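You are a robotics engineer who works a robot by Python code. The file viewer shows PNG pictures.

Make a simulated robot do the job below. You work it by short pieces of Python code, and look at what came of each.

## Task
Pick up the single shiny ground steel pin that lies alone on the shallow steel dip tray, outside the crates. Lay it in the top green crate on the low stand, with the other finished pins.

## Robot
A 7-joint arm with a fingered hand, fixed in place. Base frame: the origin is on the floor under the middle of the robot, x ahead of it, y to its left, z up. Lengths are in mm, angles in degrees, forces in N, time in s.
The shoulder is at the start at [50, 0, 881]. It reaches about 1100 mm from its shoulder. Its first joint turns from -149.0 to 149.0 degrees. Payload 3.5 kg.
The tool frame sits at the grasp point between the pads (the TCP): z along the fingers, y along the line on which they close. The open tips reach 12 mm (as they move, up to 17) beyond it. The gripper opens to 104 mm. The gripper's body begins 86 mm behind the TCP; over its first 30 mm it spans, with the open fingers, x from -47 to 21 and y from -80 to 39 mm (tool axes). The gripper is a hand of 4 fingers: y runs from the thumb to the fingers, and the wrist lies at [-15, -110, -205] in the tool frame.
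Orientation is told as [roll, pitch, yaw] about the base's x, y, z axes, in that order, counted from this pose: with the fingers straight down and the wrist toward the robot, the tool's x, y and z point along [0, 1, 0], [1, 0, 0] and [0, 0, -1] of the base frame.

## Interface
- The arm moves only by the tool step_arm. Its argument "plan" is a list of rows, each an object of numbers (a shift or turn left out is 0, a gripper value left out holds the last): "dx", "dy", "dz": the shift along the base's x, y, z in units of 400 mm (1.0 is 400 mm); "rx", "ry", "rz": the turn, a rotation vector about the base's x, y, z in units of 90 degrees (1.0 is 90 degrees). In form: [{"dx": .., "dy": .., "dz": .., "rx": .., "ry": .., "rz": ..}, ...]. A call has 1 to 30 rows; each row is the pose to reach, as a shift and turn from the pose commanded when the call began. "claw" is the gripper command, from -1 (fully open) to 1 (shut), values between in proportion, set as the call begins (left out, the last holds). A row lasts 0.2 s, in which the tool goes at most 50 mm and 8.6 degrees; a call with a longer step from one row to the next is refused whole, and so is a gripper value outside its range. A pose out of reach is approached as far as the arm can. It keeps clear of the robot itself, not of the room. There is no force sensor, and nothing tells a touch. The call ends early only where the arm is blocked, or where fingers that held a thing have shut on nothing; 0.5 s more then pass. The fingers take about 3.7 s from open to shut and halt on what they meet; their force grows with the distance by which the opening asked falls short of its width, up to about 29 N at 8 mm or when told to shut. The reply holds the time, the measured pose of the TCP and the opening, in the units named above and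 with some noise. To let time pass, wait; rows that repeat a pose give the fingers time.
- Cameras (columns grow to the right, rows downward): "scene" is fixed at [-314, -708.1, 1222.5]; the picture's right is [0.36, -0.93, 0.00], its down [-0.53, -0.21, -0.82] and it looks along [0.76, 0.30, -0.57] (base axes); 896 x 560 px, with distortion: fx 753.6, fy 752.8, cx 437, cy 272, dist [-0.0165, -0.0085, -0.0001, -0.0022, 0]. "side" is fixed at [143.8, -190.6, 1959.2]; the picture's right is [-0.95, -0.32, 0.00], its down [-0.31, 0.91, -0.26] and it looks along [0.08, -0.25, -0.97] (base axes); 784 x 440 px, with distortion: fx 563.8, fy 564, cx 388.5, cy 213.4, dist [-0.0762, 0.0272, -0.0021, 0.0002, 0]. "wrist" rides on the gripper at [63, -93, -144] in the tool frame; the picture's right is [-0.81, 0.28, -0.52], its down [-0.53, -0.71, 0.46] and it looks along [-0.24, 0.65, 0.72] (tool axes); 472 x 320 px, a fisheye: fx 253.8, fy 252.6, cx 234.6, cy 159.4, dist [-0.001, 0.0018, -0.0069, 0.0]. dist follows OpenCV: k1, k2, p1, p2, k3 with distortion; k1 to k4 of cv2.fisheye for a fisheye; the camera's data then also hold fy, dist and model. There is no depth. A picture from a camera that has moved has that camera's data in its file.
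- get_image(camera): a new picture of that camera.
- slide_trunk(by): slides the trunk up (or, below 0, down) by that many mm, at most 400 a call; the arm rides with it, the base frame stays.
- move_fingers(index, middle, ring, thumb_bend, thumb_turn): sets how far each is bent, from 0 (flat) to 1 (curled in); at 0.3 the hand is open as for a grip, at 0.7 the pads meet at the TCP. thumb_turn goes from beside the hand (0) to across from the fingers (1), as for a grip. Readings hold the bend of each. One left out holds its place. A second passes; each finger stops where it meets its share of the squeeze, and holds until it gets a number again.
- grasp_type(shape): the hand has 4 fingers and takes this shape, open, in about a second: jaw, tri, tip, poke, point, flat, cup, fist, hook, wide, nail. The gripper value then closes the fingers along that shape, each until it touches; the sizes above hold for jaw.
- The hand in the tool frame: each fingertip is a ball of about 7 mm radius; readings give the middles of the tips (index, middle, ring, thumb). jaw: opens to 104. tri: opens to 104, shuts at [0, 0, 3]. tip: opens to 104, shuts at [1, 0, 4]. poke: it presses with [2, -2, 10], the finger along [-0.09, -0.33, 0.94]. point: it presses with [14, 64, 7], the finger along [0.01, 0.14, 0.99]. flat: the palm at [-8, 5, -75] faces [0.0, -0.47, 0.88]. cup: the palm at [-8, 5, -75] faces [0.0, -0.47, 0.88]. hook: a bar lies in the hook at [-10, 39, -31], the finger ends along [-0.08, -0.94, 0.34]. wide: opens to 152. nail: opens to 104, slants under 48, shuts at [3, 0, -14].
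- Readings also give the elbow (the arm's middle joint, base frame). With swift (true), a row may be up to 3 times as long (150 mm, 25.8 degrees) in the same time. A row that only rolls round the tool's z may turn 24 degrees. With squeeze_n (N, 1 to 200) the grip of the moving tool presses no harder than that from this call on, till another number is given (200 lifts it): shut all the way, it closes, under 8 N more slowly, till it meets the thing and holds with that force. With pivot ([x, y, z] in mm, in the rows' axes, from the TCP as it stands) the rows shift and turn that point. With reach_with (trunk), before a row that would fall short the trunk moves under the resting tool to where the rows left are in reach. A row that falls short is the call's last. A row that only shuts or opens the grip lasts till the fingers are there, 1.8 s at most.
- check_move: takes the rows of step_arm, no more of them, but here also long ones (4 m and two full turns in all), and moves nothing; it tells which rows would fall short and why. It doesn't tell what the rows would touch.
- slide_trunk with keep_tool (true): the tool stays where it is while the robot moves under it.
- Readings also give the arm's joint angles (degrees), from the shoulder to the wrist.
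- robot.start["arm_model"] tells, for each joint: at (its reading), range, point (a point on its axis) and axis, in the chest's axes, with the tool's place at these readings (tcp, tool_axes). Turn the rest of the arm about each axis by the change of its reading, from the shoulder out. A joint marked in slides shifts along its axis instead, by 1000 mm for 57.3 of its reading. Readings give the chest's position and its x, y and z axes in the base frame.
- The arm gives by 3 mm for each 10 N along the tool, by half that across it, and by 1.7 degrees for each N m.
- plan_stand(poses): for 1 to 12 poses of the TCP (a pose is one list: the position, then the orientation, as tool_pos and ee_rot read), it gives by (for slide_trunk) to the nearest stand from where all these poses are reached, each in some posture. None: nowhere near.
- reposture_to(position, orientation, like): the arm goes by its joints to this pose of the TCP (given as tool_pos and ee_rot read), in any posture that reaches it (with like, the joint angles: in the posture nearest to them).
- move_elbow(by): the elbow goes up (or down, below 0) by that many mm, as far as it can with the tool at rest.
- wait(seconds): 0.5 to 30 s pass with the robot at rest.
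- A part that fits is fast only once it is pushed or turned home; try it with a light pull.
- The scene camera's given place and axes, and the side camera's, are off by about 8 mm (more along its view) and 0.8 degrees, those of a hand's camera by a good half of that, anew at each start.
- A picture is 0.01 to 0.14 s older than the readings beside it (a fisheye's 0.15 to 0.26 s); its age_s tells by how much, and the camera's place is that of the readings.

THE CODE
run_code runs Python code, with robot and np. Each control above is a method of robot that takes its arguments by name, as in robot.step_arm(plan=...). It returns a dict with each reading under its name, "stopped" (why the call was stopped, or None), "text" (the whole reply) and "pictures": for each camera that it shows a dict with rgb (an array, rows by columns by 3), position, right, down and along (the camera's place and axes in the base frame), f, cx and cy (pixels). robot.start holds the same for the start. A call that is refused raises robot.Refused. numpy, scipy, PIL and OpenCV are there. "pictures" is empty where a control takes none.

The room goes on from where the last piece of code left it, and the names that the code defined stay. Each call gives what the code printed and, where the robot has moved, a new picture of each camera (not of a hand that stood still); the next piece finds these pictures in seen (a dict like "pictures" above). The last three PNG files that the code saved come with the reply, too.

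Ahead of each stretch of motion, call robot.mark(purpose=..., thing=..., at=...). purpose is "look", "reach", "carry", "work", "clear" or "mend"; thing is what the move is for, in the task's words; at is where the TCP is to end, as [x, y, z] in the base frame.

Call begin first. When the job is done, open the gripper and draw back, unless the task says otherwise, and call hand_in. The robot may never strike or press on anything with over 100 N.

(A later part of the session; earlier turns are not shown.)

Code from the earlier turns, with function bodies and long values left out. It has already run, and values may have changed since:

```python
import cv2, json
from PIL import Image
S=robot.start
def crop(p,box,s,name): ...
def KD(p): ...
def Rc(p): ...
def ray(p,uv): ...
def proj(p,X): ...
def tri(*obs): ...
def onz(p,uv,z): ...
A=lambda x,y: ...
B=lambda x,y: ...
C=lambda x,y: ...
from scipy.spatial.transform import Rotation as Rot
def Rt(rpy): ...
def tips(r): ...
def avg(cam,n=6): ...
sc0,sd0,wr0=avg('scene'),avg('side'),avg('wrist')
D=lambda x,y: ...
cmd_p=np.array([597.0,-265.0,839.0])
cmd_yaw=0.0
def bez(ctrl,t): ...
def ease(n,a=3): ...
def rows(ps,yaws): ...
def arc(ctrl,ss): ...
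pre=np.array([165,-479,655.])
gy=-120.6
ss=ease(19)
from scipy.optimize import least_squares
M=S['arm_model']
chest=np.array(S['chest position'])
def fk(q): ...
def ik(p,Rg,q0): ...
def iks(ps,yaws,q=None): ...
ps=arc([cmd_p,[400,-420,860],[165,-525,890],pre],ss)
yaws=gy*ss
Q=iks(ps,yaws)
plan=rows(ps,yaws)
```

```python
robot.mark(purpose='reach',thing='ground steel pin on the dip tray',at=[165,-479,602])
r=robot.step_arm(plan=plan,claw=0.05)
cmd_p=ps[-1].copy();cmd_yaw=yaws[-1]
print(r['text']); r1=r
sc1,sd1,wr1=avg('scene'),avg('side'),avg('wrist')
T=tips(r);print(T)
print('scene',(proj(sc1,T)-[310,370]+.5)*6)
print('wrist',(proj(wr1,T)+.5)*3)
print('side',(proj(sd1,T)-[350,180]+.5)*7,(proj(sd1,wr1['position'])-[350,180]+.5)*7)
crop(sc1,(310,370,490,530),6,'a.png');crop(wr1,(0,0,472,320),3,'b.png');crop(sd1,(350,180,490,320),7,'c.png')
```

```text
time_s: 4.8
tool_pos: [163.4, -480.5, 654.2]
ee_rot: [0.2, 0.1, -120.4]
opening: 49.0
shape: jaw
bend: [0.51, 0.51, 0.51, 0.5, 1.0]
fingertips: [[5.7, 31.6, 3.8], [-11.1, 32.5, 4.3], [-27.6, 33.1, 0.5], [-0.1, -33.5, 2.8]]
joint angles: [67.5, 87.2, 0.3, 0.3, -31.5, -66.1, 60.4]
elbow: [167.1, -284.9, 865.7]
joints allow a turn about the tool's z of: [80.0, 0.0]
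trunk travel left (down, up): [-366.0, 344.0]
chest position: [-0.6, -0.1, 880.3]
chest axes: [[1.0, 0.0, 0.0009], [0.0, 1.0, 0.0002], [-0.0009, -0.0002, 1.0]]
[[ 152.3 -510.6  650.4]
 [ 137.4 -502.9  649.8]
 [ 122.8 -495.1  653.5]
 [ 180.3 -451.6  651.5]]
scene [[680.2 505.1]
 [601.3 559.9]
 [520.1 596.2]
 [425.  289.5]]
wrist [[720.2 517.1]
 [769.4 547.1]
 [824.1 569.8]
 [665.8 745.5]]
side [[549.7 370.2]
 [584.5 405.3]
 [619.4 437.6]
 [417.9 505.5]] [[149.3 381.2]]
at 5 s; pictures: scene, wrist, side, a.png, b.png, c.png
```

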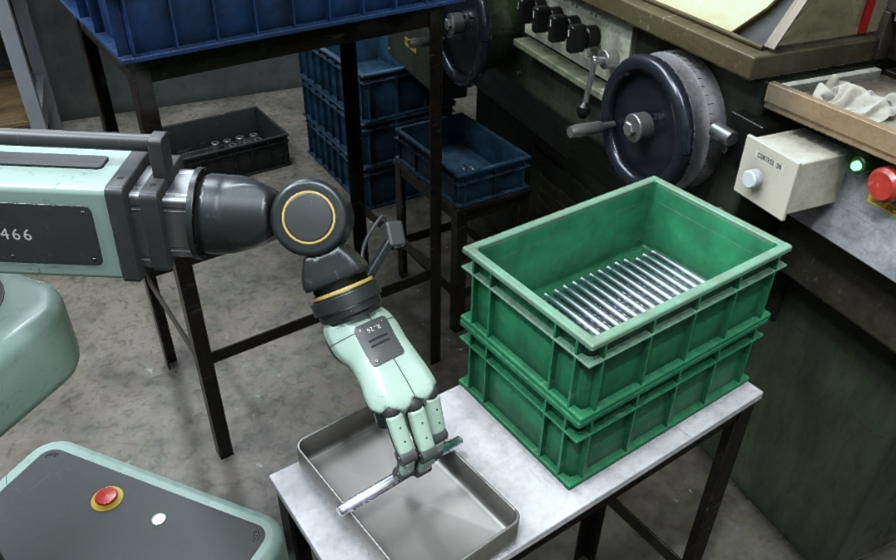

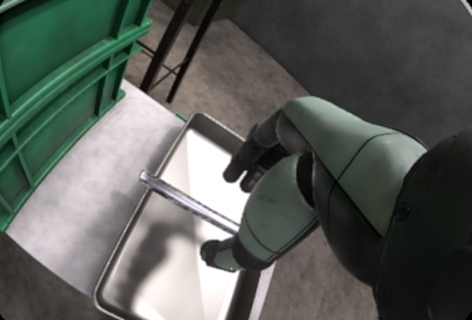

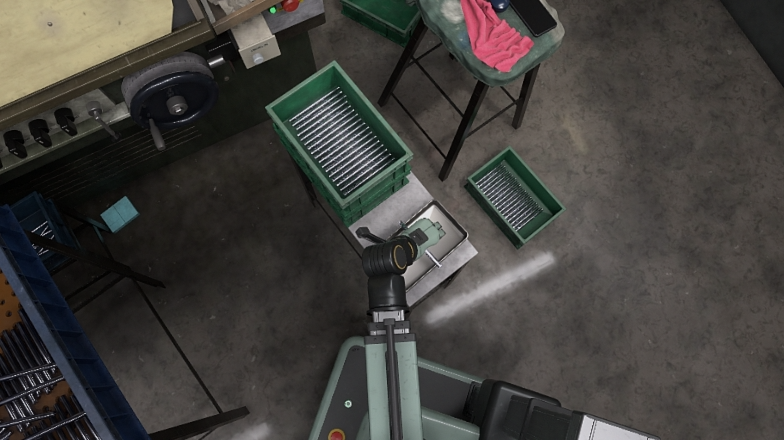

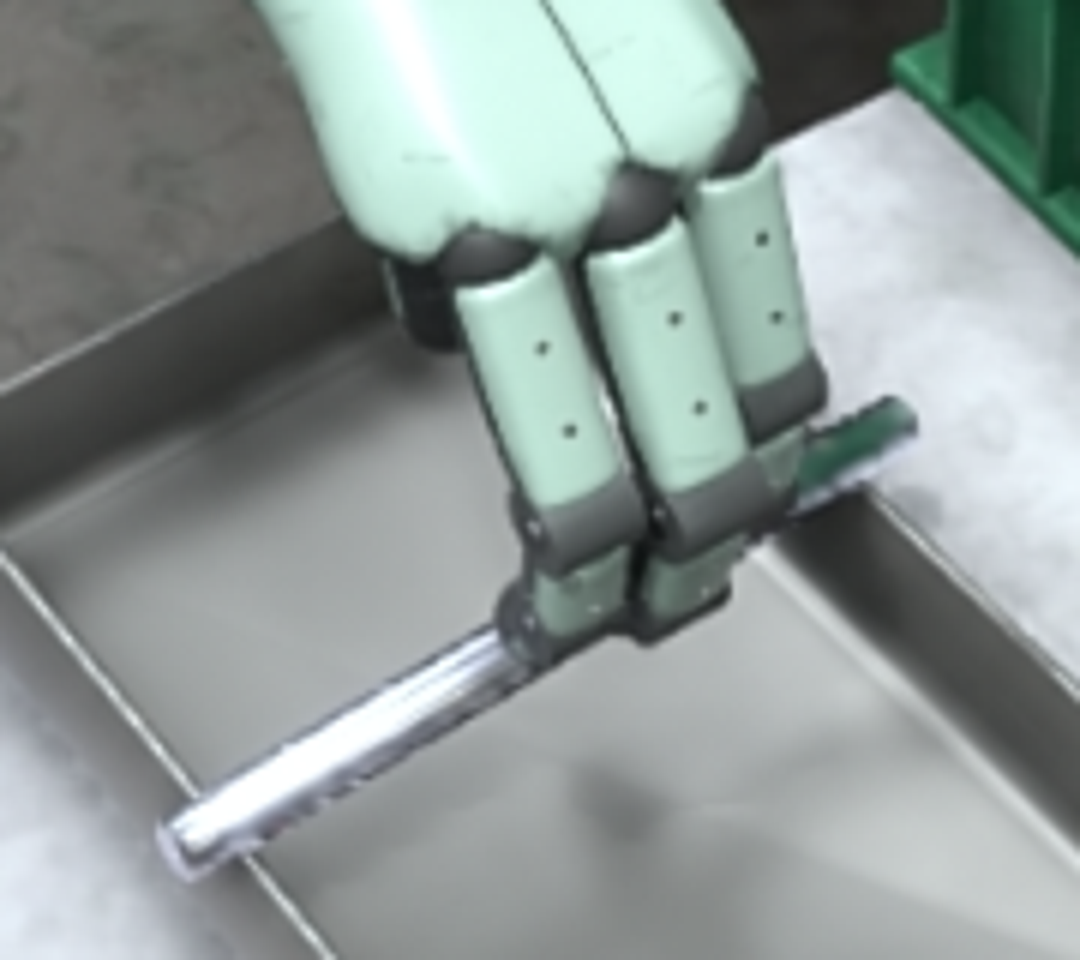

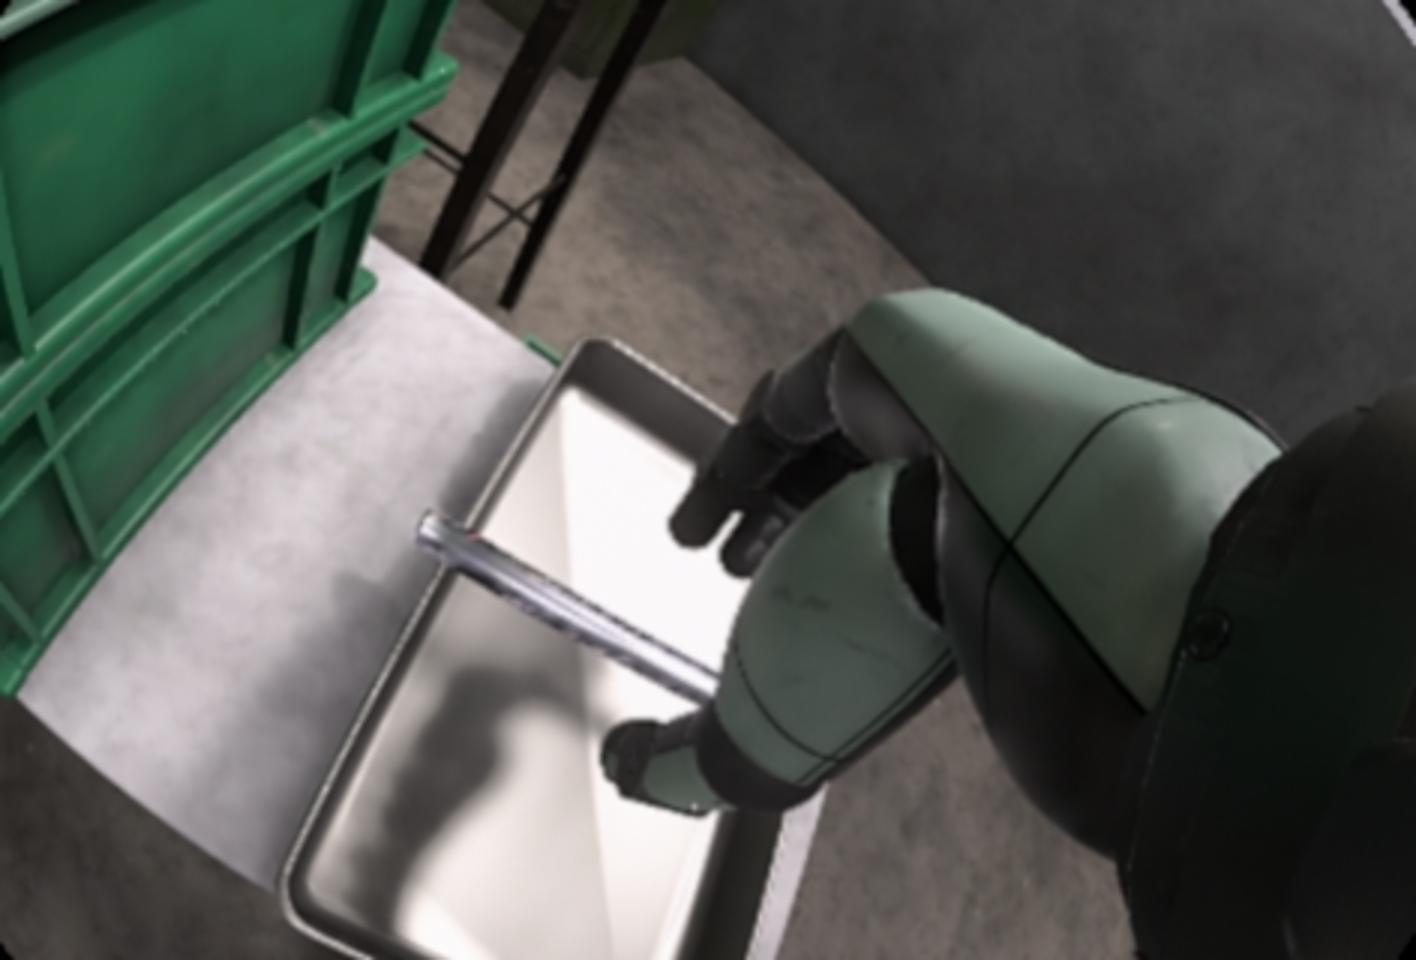

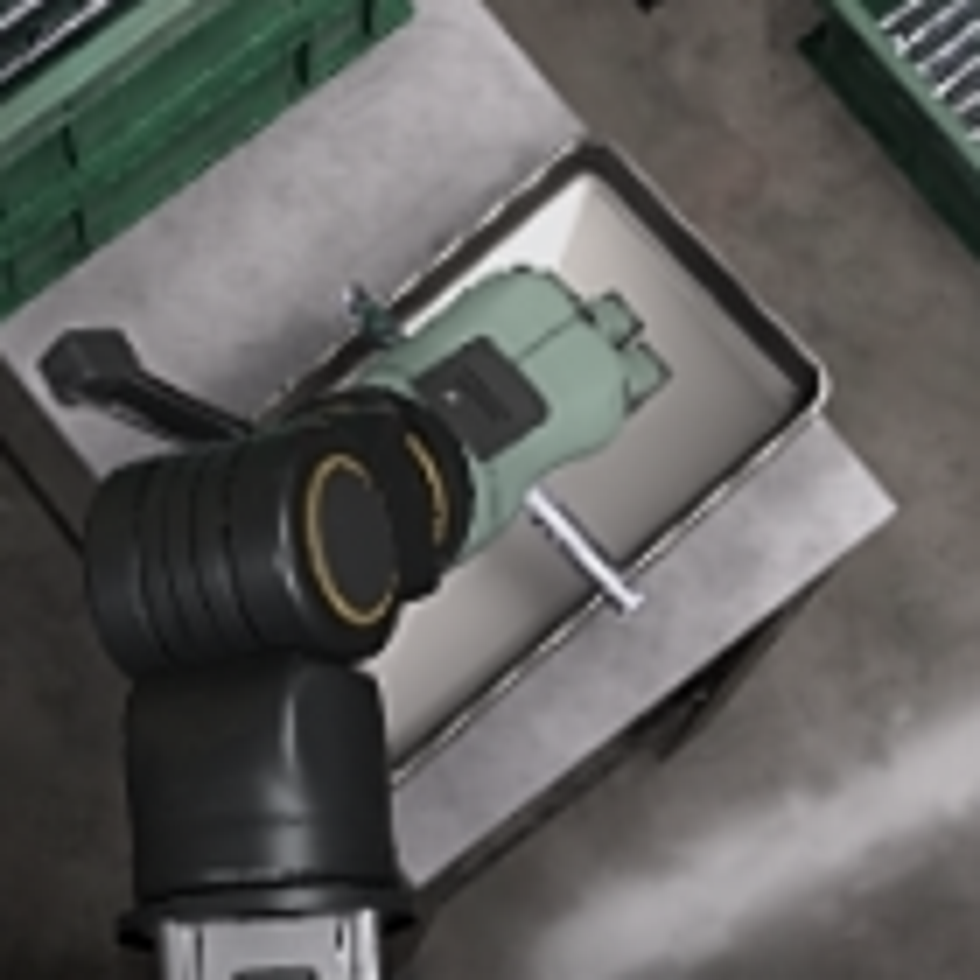

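```python
def ring(p,box):
    im=np.asarray(p['rgb'],float)[box[1]:box[3],box[0]:box[2]]
    w=im[...,0]-im[...,2]
    ys,xs=np.nonzero(w>0.45*w.max())
    e=cv2.fitEllipse(np.c_[xs+box[0],ys+box[1]].astype(np.float32)); return e
e1=ring(sc1,(275,185,342,250));e2=ring(sd1,(392,243,407,271));e3=ring(sd0,(179,240,200,266))
print(e1,e2,e3,sep='\n')
rr=[robot.get_image(camera='wrist') for _ in range(8)]
print([ (k,v) for k,v in rr[0].items() if k!='pictures'])
print(wr1['position'])
crop(sc1,(260,160,420,380),5,'a.png');crop(sc0,(440,300,640,500),5,'b.png');crop(sd0,(325,140,485,320),6,'c.png')
```

```text
((308.03192138671875, 216.96234130859375), (51.10795211791992, 51.65571594238281), 125.70609283447266)
((399.9731140136719, 256.6313171386719), (12.220187187194824, 23.21159553527832), 169.2054443359375)
((188.65628051757812, 252.27517700195312), (6.3558478355407715, 26.574665069580078), 142.81678771972656)
[('stopped', None), ('text', 'taken'), ('taken', '')]
[ 264.7 -432.3  799.8]
at 5 s; pictures: a.png, b.png, c.png
```

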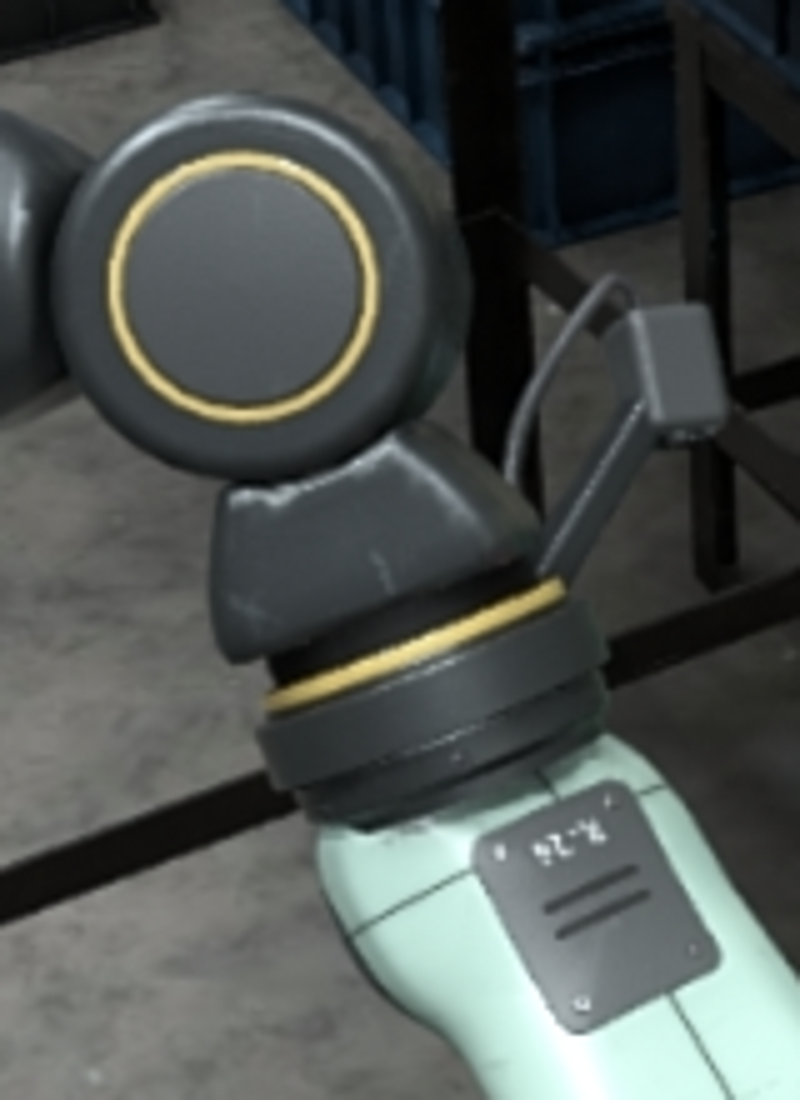

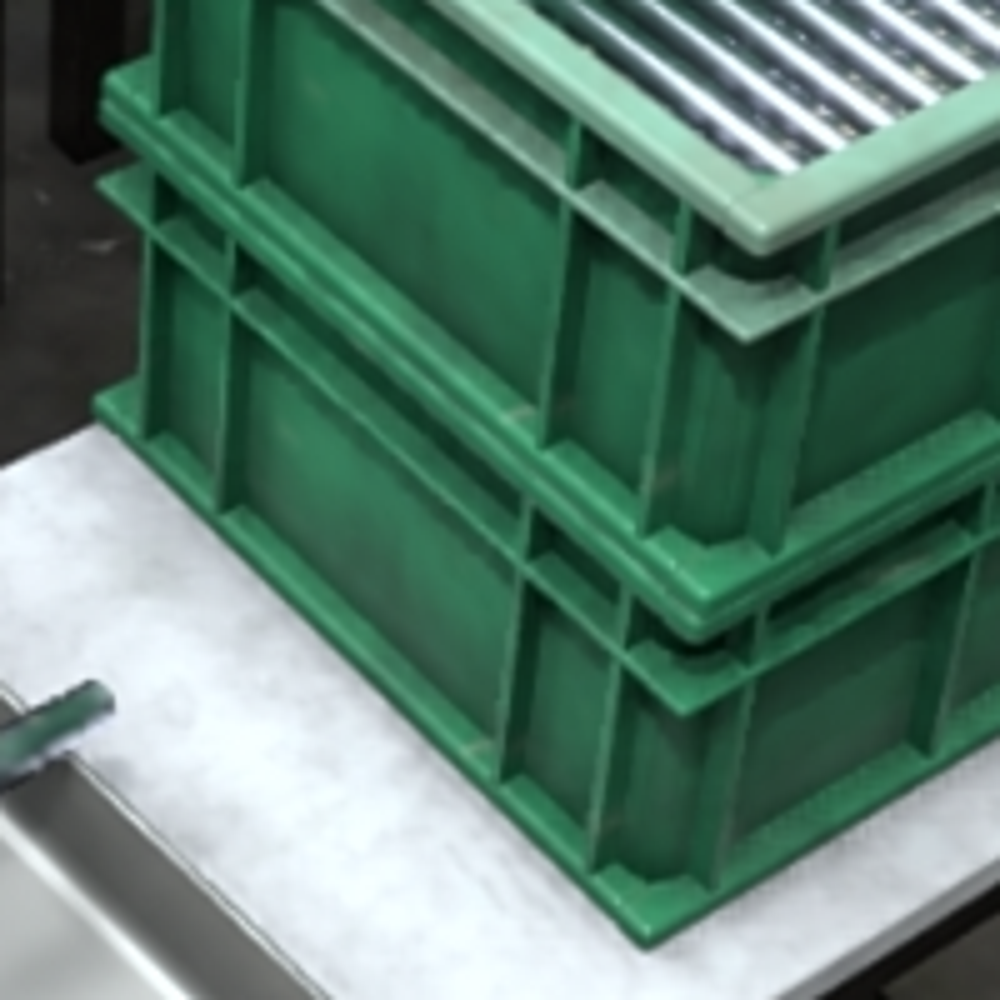

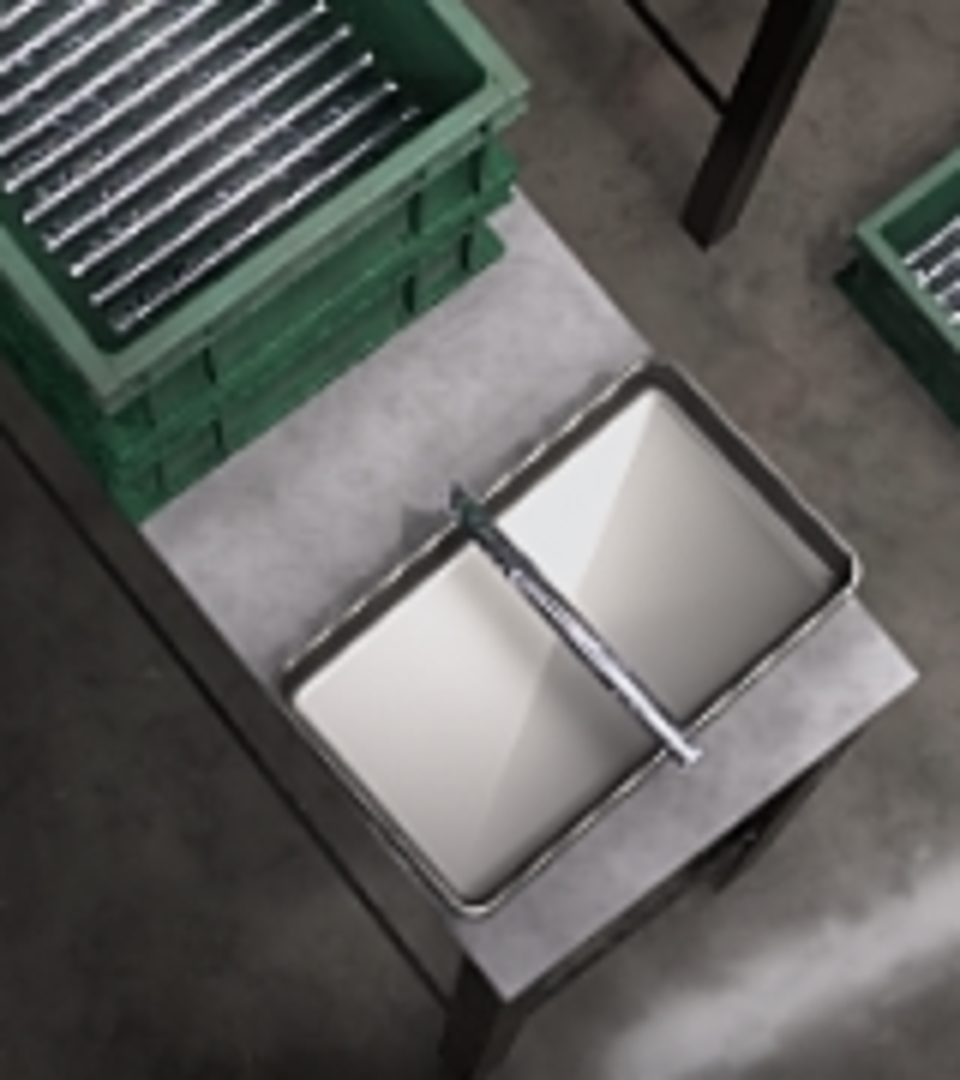

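```python
def cr(x0,y0,s): return lambda x,y:(x0+x/s-.5,y0+y/s-.5)
W=cr(0,0,3);E=cr(440,300,5);F=cr(325,140,6);G=cr(260,160,5);H=cr(320,0,7);I=cr(325,425,7);J=cr(310,370,6);Kk=cr(130,190,7);W2=cr(0,0,2)
def adj(p,x):
    q=dict(p);R=Rc(p);q['position']=np.array(p['position'])+R.T@x[:3]
    R2=Rot.from_rotvec(np.radians(x[3:])).as_matrix()@R;q['right'],q['down'],q['along']=R2;return q
def j6(q):
    R=np.eye(3);t=np.zeros(3)
    for i in range(5):
        a=np.array(M['axis'][i]);a=a/np.linalg.norm(a);p=np.array(M['point'][i]);d=np.radians(q[i]-M['at'][i])
        if M['slides'][i]: Ri=np.eye(3);ti=a*d*1000
        else: Ri=Rot.from_rotvec(a*d).as_matrix();ti=p-Ri@p
        t=R@ti+t;R=R@Ri
    return R@np.array(M['point'][5])+t+chest,R@np.array(M['axis'][5])
tp=lambda r,v:np.array(r['tool_pos'])+Rt(r['ee_rot'])@np.array(v,float)
cams={'sc':(sc0,0),'sd':(sd0,1),'w0':(wr0,2),'w1':(wr1,2)}
pts={
'pinN':[('sc',I(98,610)),('sd',F(694,759))],
'pinF':[('sc',I(952,103)),('sd',F(453,493)),('w1',W(426,528))],
'tabNL':[('sc',(269.7,475)),('sd',F(507,1001))],
'cNL':[('sc',D(38,264)),('sd',F(107,392))],
'cNR':[('sc',E(763,238)),('sd',F(528,85))],
'cFR':[('sc',D(1025,257)),('sd',C(478,62))],
'cFL':[('sc',D(613,47)),('sd',C(60,345))],
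'bNR':[('sc',E(648,947)),('sd',F(505,255)),('w1',W(374,287))],
'bNL':[('sc',E(95,415)),('sd',F(138,524)),('w1',W(10,697))],
'fNR':[('sc',E(686,713)),('w1',W(425,145))],
'mNR':[('sc',E(705,592)),('w1',W(457,66))],
'mark':[('sc',E(517,413)),('w1',W(320,124))],
'trFL':[('sc',A(448,58)),('sd',F(283,683)),('w1',W(288,905))],
'trFR':[('sc',A(955,548)),('sd',F(657,361)),('w1',W(590,341))],
'trNL':[('sc',A(73,262)),('sd',F(472,914))],
'logo':[('sc',G(597,903)),('sd',B(482,398))],
'camb':[('sc',G(672,368)),('sd',B(86,364))],
'foot':[('sd',F(708,248)),('w1',W(505,310))],
}
sig={'trFL':2,'trFR':1.5,'trNL':2,'camb':1.5,'foot':2}
T0=tips(S);T1=tips(r1)
known=[('sc',H(565,490),T0[0],1),('sc',H(640,500),T0[1],1),('sc',H(712,492),T0[2],1),('sc',H(335,692),T0[3],1),
('w1',W(694,522),T1[0],1.2),('w1',W(745,553),T1[1],1.2),('w1',W(632,751),T1[3],1.5),('sc',J(447,311),T1[3],1.5)]
names=list(pts)
X0=np.array([tri(*[(cams[c][0],uv) for c,uv in pts[n]])[0] for n in names])
def unpack(x):
    cs={k:adj(p,x[6*i:6*i+6]) for k,(p,i) in cams.items()}
    return cs,x[18],dict(zip(names,x[19:].reshape(-1,3)))
def res(x,v=False):
    cs,d,X=unpack(x);o=[]
    for i,s in enumerate([1,1,.55]): o+=list(x[6*i:6*i+6]/(s*np.array([5,5,8,.5,.5,.5])))
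    for n in names:
        for c,uv in pts[n]:
            e=proj(cs[c],X[n])[0]-uv;o+=list(e/sig.get(n,.7))
            if v:print(n,c,e)
    rk=[(c,e[0],tp(r_,[-15,-110.3,-205.3])+d*j6(r_['joint angles'])[1],1) for c,e,r_ in[('sc',e1,r1),('sd',e2,r1)]]
    rk.append(('sd',e3[0],tp(S,[-15,-110.3,-205.3])-d*j6(S['joint angles'])[1],1))
    for c,uv,Y,s in known+rk:
        e=proj(cs[c],Y)[0]-uv;o+=list(e/s)
        if v:print('known',c,e)
    zs=[X[k][2] for k in('cNL','cNR','cFR','cFL')];o+=list((zs-np.mean(zs))/.7)
    o+=[(X['pinN'][2]-X['pinF'][2])/.5,(X['bNR'][2]-X['bNL'][2])/1,(X['bNR'][2]-X['tabNL'][2])/1.5,X['foot'][2]/5]
    return np.array(o)
x0=np.r_[np.zeros(18),45,X0.ravel()]
sol=least_squares(res,x0,loss='soft_l1');res(sol.x,True)
cs,d,X=unpack(sol.x)
print(sol.x[:18].reshape(3,6),d)
cov=np.linalg.inv(sol.jac.T@sol.jac);sdv=np.sqrt(np.diag(cov))[19:].reshape(-1,3)
for n,s in zip(names,sdv):print(n,X[n],s)
mid=(X['pinN']+X['pinF'])/2;v=X['pinF']-X['pinN']
print(mid,np.linalg.norm(v),np.degrees(np.arctan2(v[1],v[0])),'tool',Rt(r1['ee_rot']).T@(mid-r1['tool_pos']))
```

```text
pinN sc [ 0.2 -0.1]
pinN sd [0.2 0.5]
pinF sc [-1.1  0.3]
pinF sd [-0.5 -0.1]
pinF w1 [-0.1 -0.5]
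tabNL sc [-0.2 -0.1]
tabNL sd [ 0.1 -0.5]
cNL sc [0.3 0.4]
cNL sd [-0.4  0.8]
cNR sc [ 0.  -0.3]
cNR sd [0.5 0.1]
cFR sc [ 0.1 -0.1]
cFR sd [0.1 0.1]
cFL sc [-0.1  0. ]
cFL sd [ 0.  -0.3]
bNR sc [-0.1  0. ]
bNR sd [-0.1 -0.4]
bNR w1 [0.1 0.1]
bNL sc [0.3 0. ]
bNL sd [-0.3  0.4]
bNL w1 [0.1 0.1]
fNR sc [ 0.1 -0.1]
fNR w1 [0.  0.1]
mNR sc [-0.3  0.3]
mNR w1 [-0.2 -0.4]
mark sc [ 0.2 -0.2]
mark w1 [0.1 0.2]
trFL sc [ 0.  -0.1]
trFL sd [-0.5  0.4]
trFL w1 [ 0.1 -0.2]
trFR sc [-0.2  0.1]
trFR sd [-0.1 -0.2]
trFR w1 [-0.  -0.1]
trNL sc [-0.  0.]
trNL sd [-0.  -0.1]
logo sc [-0.  0.]
logo sd [-0.  -0.1]
camb sc [-0.1  0. ]
camb sd [-0.1 -0.3]
foot sd [42.8 -1.4]
foot w1 [-7.8 45.1]
known sc [-0.1 -0.3]
known sc [-0.1  0.1]
known sc [-0.2  0.2]
known sc [-0.3 -0.8]
known w1 [0.1 0.2]
known w1 [-0.1 -0.1]
known w1 [0.7 0.7]
known sc [ 0.8 -0.7]
known sc [0.7 0.9]
known sd [ 0.3 -0.6]
known sd [0.2 0.2]
[[ 2.4  4.1 14.9 -0.3  0.7  0.3]
 [ 1.4  2.7 -0.7  0.1 -0.4  0.2]
 [ 6.9 -1.4  1.7  0.   0.   0.1]] 35.324079067541064
pinN [  87.  -445.7  615.8] [1.5 1.2 1.7]
pinF [ 215.8 -519.8  615.8] [0.9 1.1 1.7]
tabNL [ 128.6 -336.3  574.5] [1.6 1.5 2.2]
cNL [ 337.6 -474.7  772.1] [1.9 1.2 1.6]
cNR [ 228.  -640.1  771.5] [1.9 1.5 1.7]
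cFR [ 477.2 -804.6  771.7] [2.7 2.  1.7]
cFL [ 587.8 -639.6  771.7] [2.7 1.5 1.7]
bNR [ 229.5 -638.4  575. ] [1.2 1.5 1.9]
bNL [ 338.2 -473.4  575.2] [1.4 1.  2. ]
fNR [ 228.5 -639.1  647.3] [1.1 1.5 1.6]
mNR [ 228.8 -639.   680.3] [1.1 1.5 1.4]
mark [ 262.8 -592.2  682.4] [1.  1.3 1.4]
trFL [ 255.7 -422.4  611.2] [1.7 1.4 3.7]
trFR [ 152.8 -604.2  605.8] [1.6 1.7 2.2]
trNL [ 153.  -360.4  605.9] [4.  3.2 5.7]
logo [ 158.2 -462.   778. ] [1.7 1.2 1.8]
camb [ 272.5 -425.3  816.6] [3.  1.9 2.8]
foot [   2.3 -924.     1.4] [65.  25.3  5.3]
[ 151.4 -482.7  615.8] 148.58262502718446 -29.949614849218374 tool [-9.3  8.1 38.3]
at 5 s; pictures: none, as the robot has not moved
```

```python
pts['foot']=[('sd',(516.5,128)),('w1',W(505,310))]
X0=np.array([tri(*[(cams[c][0],uv) for c,uv in pts[n]])[0] for n in names])
for s_ in (1000,2):
    sig['foot']=s_
    sol=least_squares(res,np.r_[np.zeros(18),45,X0.ravel()],loss='soft_l1')
    cs,d,X=unpack(sol.x)
    print(sol.x[:18].reshape(3,6),d,[proj(cs[c],X['foot'])[0]-uv for c,uv in pts['foot']])
    mid=(X['pinN']+X['pinF'])/2;v=X['pinF']-X['pinN']
    print(mid,np.linalg.norm(v),np.degrees(np.arctan2(v[1],v[0])),'tool',Rt(r1['ee_rot']).T@(mid-r1['tool_pos']))
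    print([X[k] for k in('cNL','cNR','cFR','cFL','tabNL','trFR')])
for uv in [W(470,553),W(560,603),W(640,649),W(705,686)]: print(onz(cs['w1'],uv,mid[2]))
print('dia',np.linalg.norm(onz(cs['sc'],I(470,340),mid[2])-onz(cs['sc'],I(525,405),mid[2])))
g=mid+Rt([0,0,-120])@np.array([3,0,1.5]);print(g,iks([g],[-120],r1['joint angles']))
ss=ease(6,2);ps=arc([cmd_p,[g[0],g[1],648],g],ss);yaws=cmd_yaw+(-120-cmd_yaw)*ss
print(robot.check_move(plan=rows(ps,yaws))['text'])
```

```text
[[ 2.3  4.  15.5 -0.3  0.7  0.3]
 [ 2.5  2.  -0.1  0.2 -0.3  0.2]
 [ 6.5 -1.1  1.5 -0.1 -0.1  0.1]] 35.0961608537997 [array([-1.2, -0.8]), array([1.7, 0.5])]
[ 151.5 -482.7  616.1] 148.44684408290348 -29.951106344569904 tool [-9.2  8.  38.1]
[array([ 337.6, -474.7,  772.2]), array([ 228.1, -640. ,  771.6]), array([ 477.2, -804.3,  771.8]), array([ 587.7, -639.4,  771.8]), array([ 128.7, -336.4,  574.8]), array([ 152.9, -604.1,  606.2])]
[[ 2.3  3.9 15.5 -0.3  0.6  0.3]
 [ 3.1  2.2 -0.2  0.2 -0.3  0.2]
 [ 6.3 -1.2  1.3 -0.1 -0.2  0.1]] 35.16379592827536 [array([-1. , -0.6]), array([1.5, 0.4])]
[ 151.6 -482.7  616.1] 148.45182006522782 -29.939674097344003 tool [-9.2  8.  38.1]
[array([ 337.7, -474.7,  772.2]), array([ 228.2, -640. ,  771.6]), array([ 477.5, -804.4,  771.7]), array([ 587.9, -639.4,  771.8]), array([ 128.7, -336.4,  574.8]), array([ 152.9, -604.1,  606.3])]
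[ 203.5 -512.9  616.1]
[ 178.3 -499.4  616.1]
[ 155.2 -485.9  616.1]
[ 135.4 -474.   616.1]
dia 14.40341088064675
[ 154.2 -484.2  614.6] [[ 69.   81.5   0.4   0.4 -32.5 -60.5  62. ]]
every row is in reach
fingertips at the last pose, as now bent (base frame): [[144.0, -515.0, 611.0], [128.0, -507.0, 611.0], [114.0, -500.0, 615.0], [170.0, -457.0, 612.0]]
at 5 s; pictures: scene, wrist, side
```

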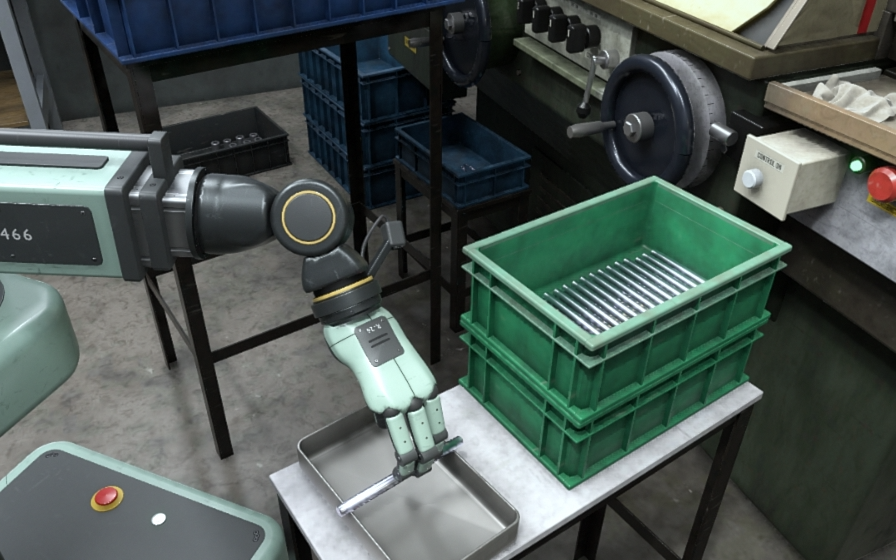

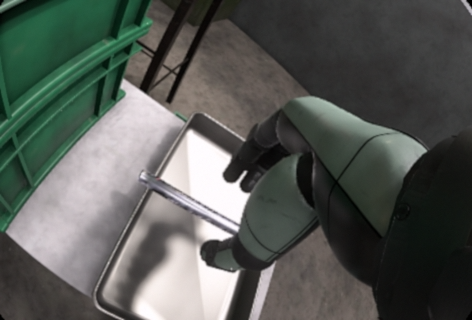

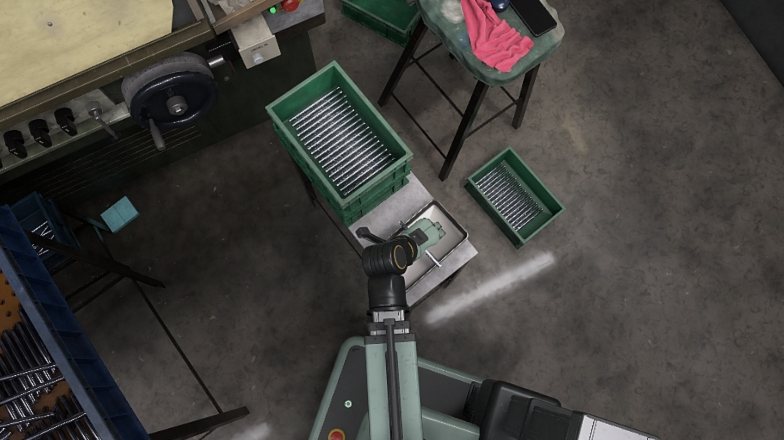

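```python
g=np.array([154.5,-484,614.5]);gy=-120.0
ss=ease(5,2);ps=arc([cmd_p,[g[0],g[1],645],g],ss);yaws=cmd_yaw+(gy-cmd_yaw)*ss
robot.mark(purpose='reach',thing='ground steel pin on the dip tray',at=g.tolist())
r=robot.step_arm(plan=rows(ps,yaws),claw=0.3)
cmd_p=ps[-1].copy();cmd_yaw=yaws[-1];print(r['text']);r2=r
cal=sol.x[:18].reshape(3,6).copy()
def look(): return adj(avg('scene'),cal[0]),adj(avg('side'),cal[1]),adj(avg('wrist'),cal[2])
from PIL import ImageDraw
def ov(p,box,s,name,Xs,gam=1):
    a=(255*(np.asarray(p['rgb'])/255.)**gam).astype(np.uint8)
    im=Image.fromarray(a).crop(box);im=im.resize((im.width*s,im.height*s),Image.BICUBIC);dr=ImageDraw.Draw(im)
    for u in (proj(p,Xs)-box[:2]+.5)*s: dr.ellipse([u[0]-3,u[1]-3,u[0]+3,u[1]+3],fill='red')
    im.save(name)
sc2,sd2,wr2=look()
Xs=np.vstack([tips(r),X['pinN'],X['pinF'],mid])
ov(sc2,(320,400,490,540),6,'a.png',Xs);ov(wr2,(90,110,330,300),5,'b.png',Xs,.7)
```

```text
time_s: 6.2
tool_pos: [155.3, -485.0, 615.0]
ee_rot: [0.2, 0.0, -120.0]
opening: 36.1
shape: jaw
bend: [0.56, 0.56, 0.56, 0.56, 1.0]
fingertips: [[6.6, 24.5, 4.4], [-10.5, 25.1, 4.4], [-27.3, 26.0, 0.1], [0.3, -26.2, 3.7]]
joint angles: [69.0, 81.5, 0.4, 0.4, -32.5, -60.4, 62.0]
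elbow: [159.3, -288.9, 832.8]
joints allow a turn about the tool's z of: [90.0, 0.0]
trunk travel left (down, up): [-366.0, 344.0]
chest position: [-0.6, -0.1, 880.3]
chest axes: [[1.0, 0.0, 0.0009], [0.0, 1.0, 0.0002], [-0.0009, -0.0002, 1.0]]
at 6 s; pictures: scene, wrist, side, a.png, b.png
```

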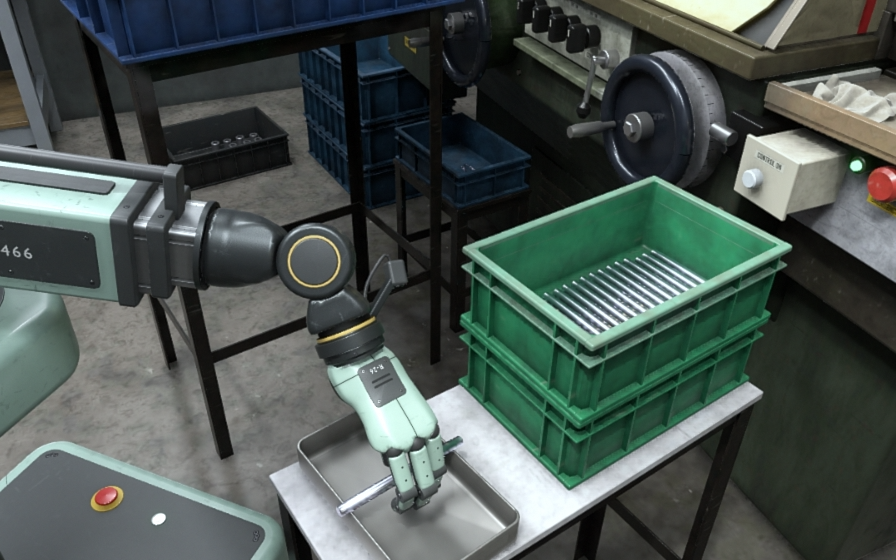

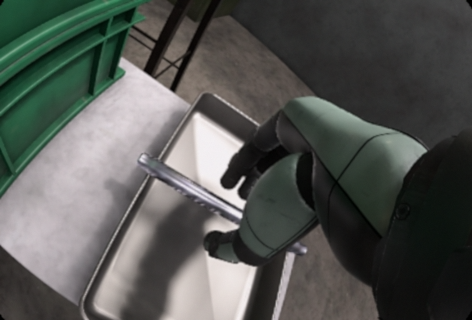

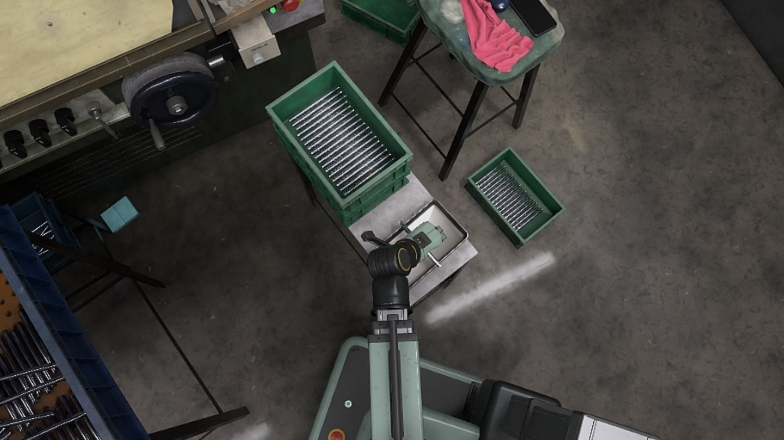

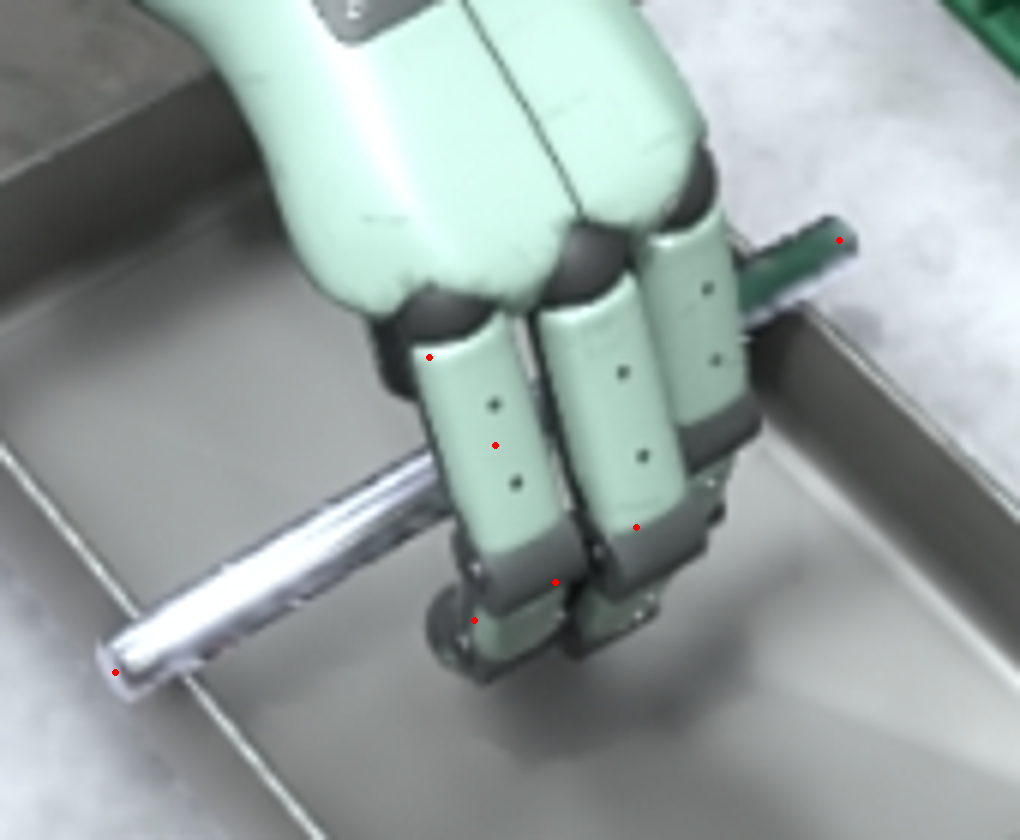

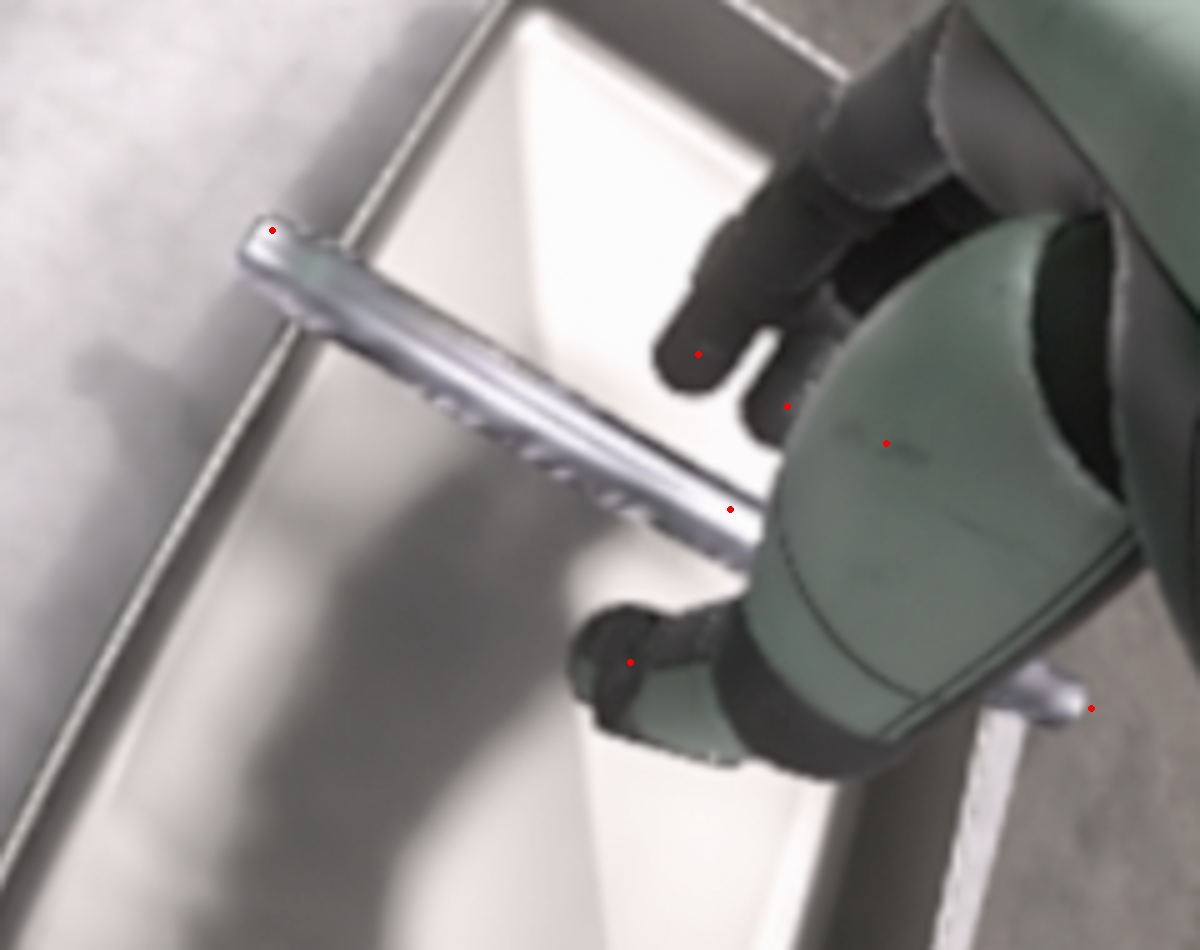

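```python
L=cr(90,110,5)
a=tri((sc2,I(952,103)),(sd2,F(453,493)),(wr2,L(256,240)));b=tri((sc2,I(98,610)),(sd2,F(694,759)),(wr2,L(1076,705)))
print(a,b)
it=lambda r,Y:Rt(r['ee_rot']).T@(Y-np.array(r['tool_pos']))
ta,tb=it(r2,a[0]),it(r2,b[0]);print(ta,tb)
m=(ta+tb)/2
if abs(m[1])<3 and -4<m[2]<3 and -8<m[0]<2:
    robot.mark(purpose='reach',thing='ground steel pin on the dip tray',at=g.tolist())
    r=robot.step_arm(plan=[{}],claw=1);print(r['text']);r3=r
    sc3,sd3,wr3=look()
    Xs=np.vstack([tips(r),a[0],b[0]])
    ov(sc3,(320,400,490,540),6,'a.png',Xs);ov(wr3,(90,110,330,300),5,'b.png',Xs,.7)
```

```text
(array([ 216.7, -520.1,  614.4]), [1.2, 1.9, 1.4]) (array([  88.2, -446.4,  614.5]), [1.4, 0.8, 0.9])
[70.7 -0.3  0.8] [-77.4   0.1   0.2]
time_s: 8.7
tool_pos: [155.3, -484.9, 614.5]
ee_rot: [0.1, 0.1, -119.8]
opening: 2.9
shape: jaw
bend: [0.7, 0.72, 0.71, 0.73, 1.0]
fingertips: [[5.8, 8.4, 3.3], [-10.3, 1.7, 1.5], [-27.1, 4.4, -0.7], [1.7, 3.6, -2.4]]
joint angles: [69.0, 81.5, 0.4, 0.4, -32.4, -60.3, 61.9]
elbow: [159.3, -288.9, 832.8]
joints allow a turn about the tool's z of: [90.0, 0.0]
trunk travel left (down, up): [-366.0, 344.0]
chest position: [-0.6, -0.1, 880.3]
chest axes: [[1.0, 0.0, 0.0009], [0.0, 1.0, 0.0003], [-0.0009, -0.0003, 1.0]]
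at 9 s; pictures: scene, wrist, side, a.png, b.png
```

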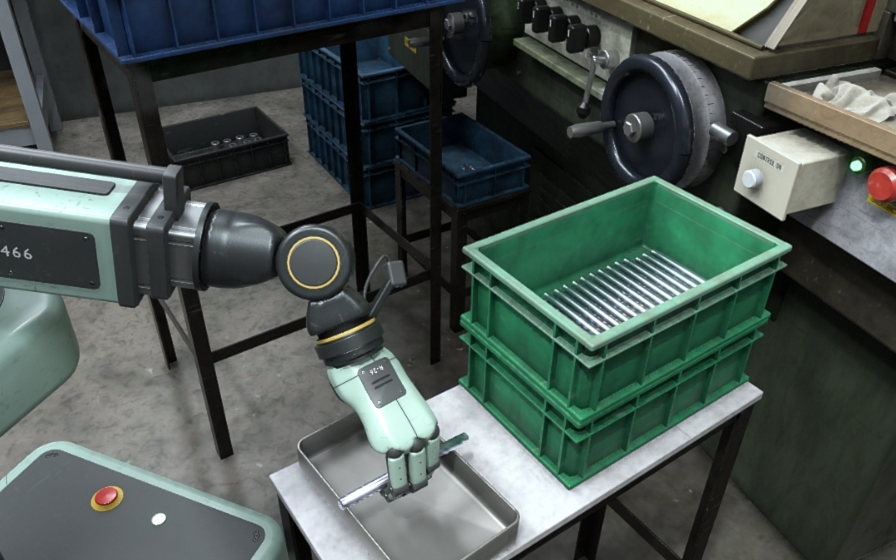

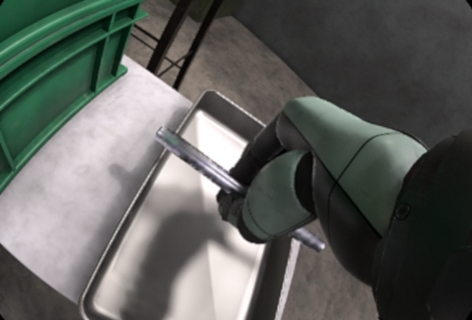

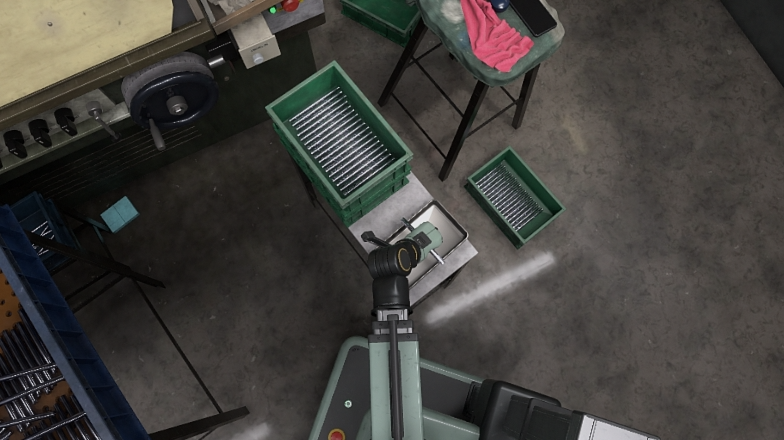

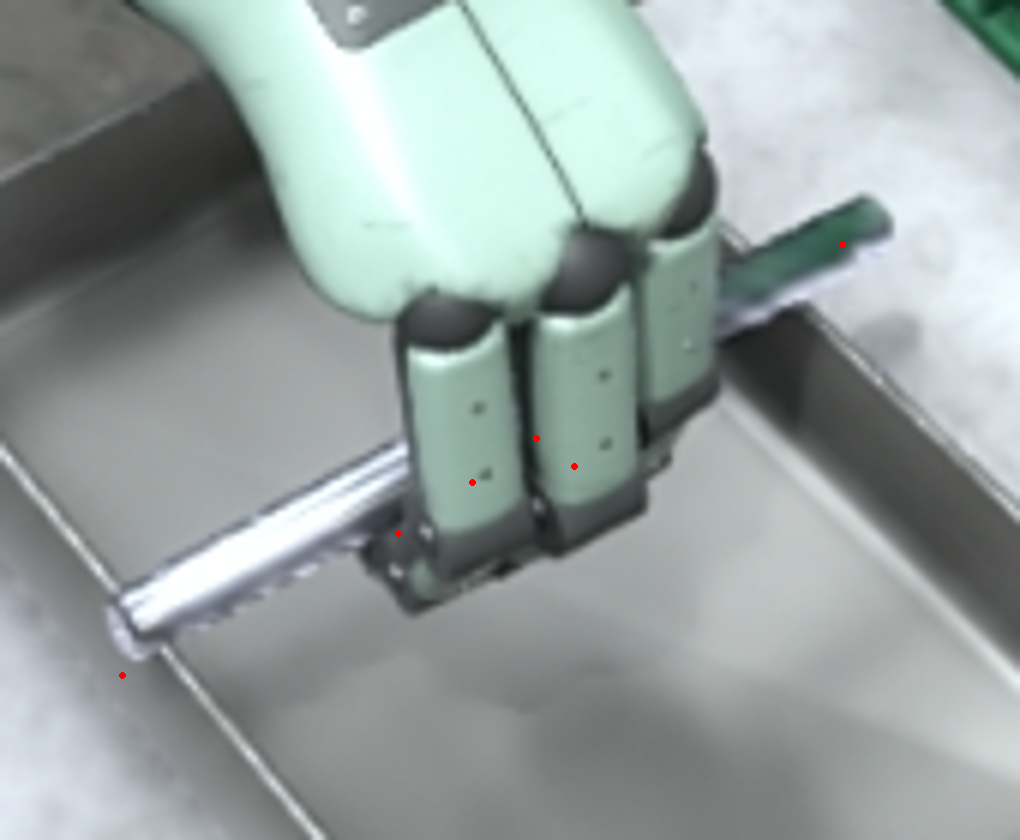

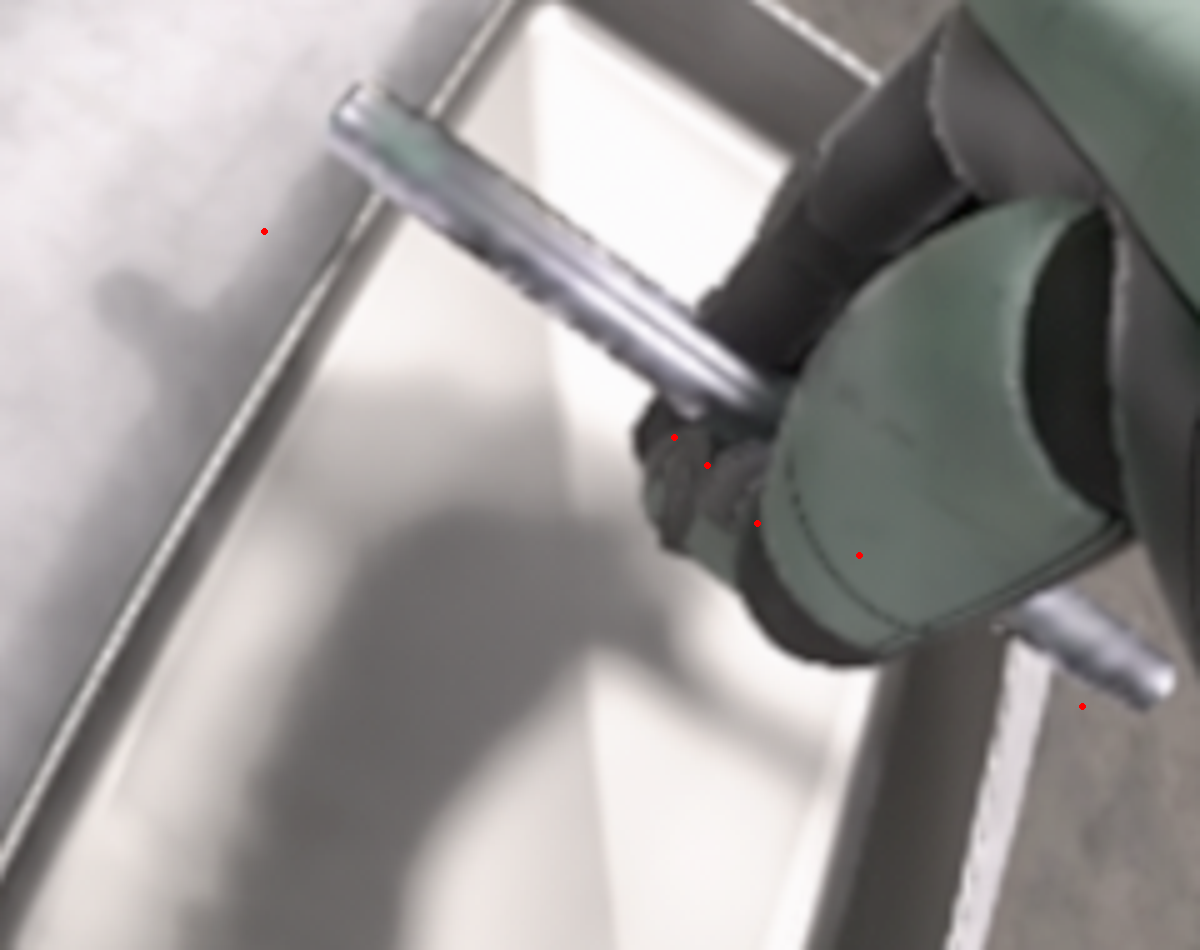

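```python
N=cr(320,400,6)
a3=tri((sc3,N(880,216)),(wr3,L(347,108)));b3=tri((sc3,N(126,636)),(wr3,L(1160,692)))
print(a3,b3,it(r3,a3[0]),it(r3,b3[0]),np.linalg.norm(a3[0]-b3[0]))
ov(sd3,(385,200,465,280),12,'a.png',np.vstack([a3[0],b3[0]]))
ov(wr3,(195,150,285,250),10,'b.png',tips(r3),.5)
ov(sc3,(365,450,445,515),12,'c.png',tips(r3),.6)
```

```text
(array([ 210.1, -529.4,  631.8]), [0.2, 0.2]) (array([  85.7, -447.2,  628.5]), [2.2, 2.2]) [ 69.7  11.4 -17.2] [-79.1   1.8 -14.1] 149.1104407880068
at 9 s; pictures: a.png, b.png, c.png
```

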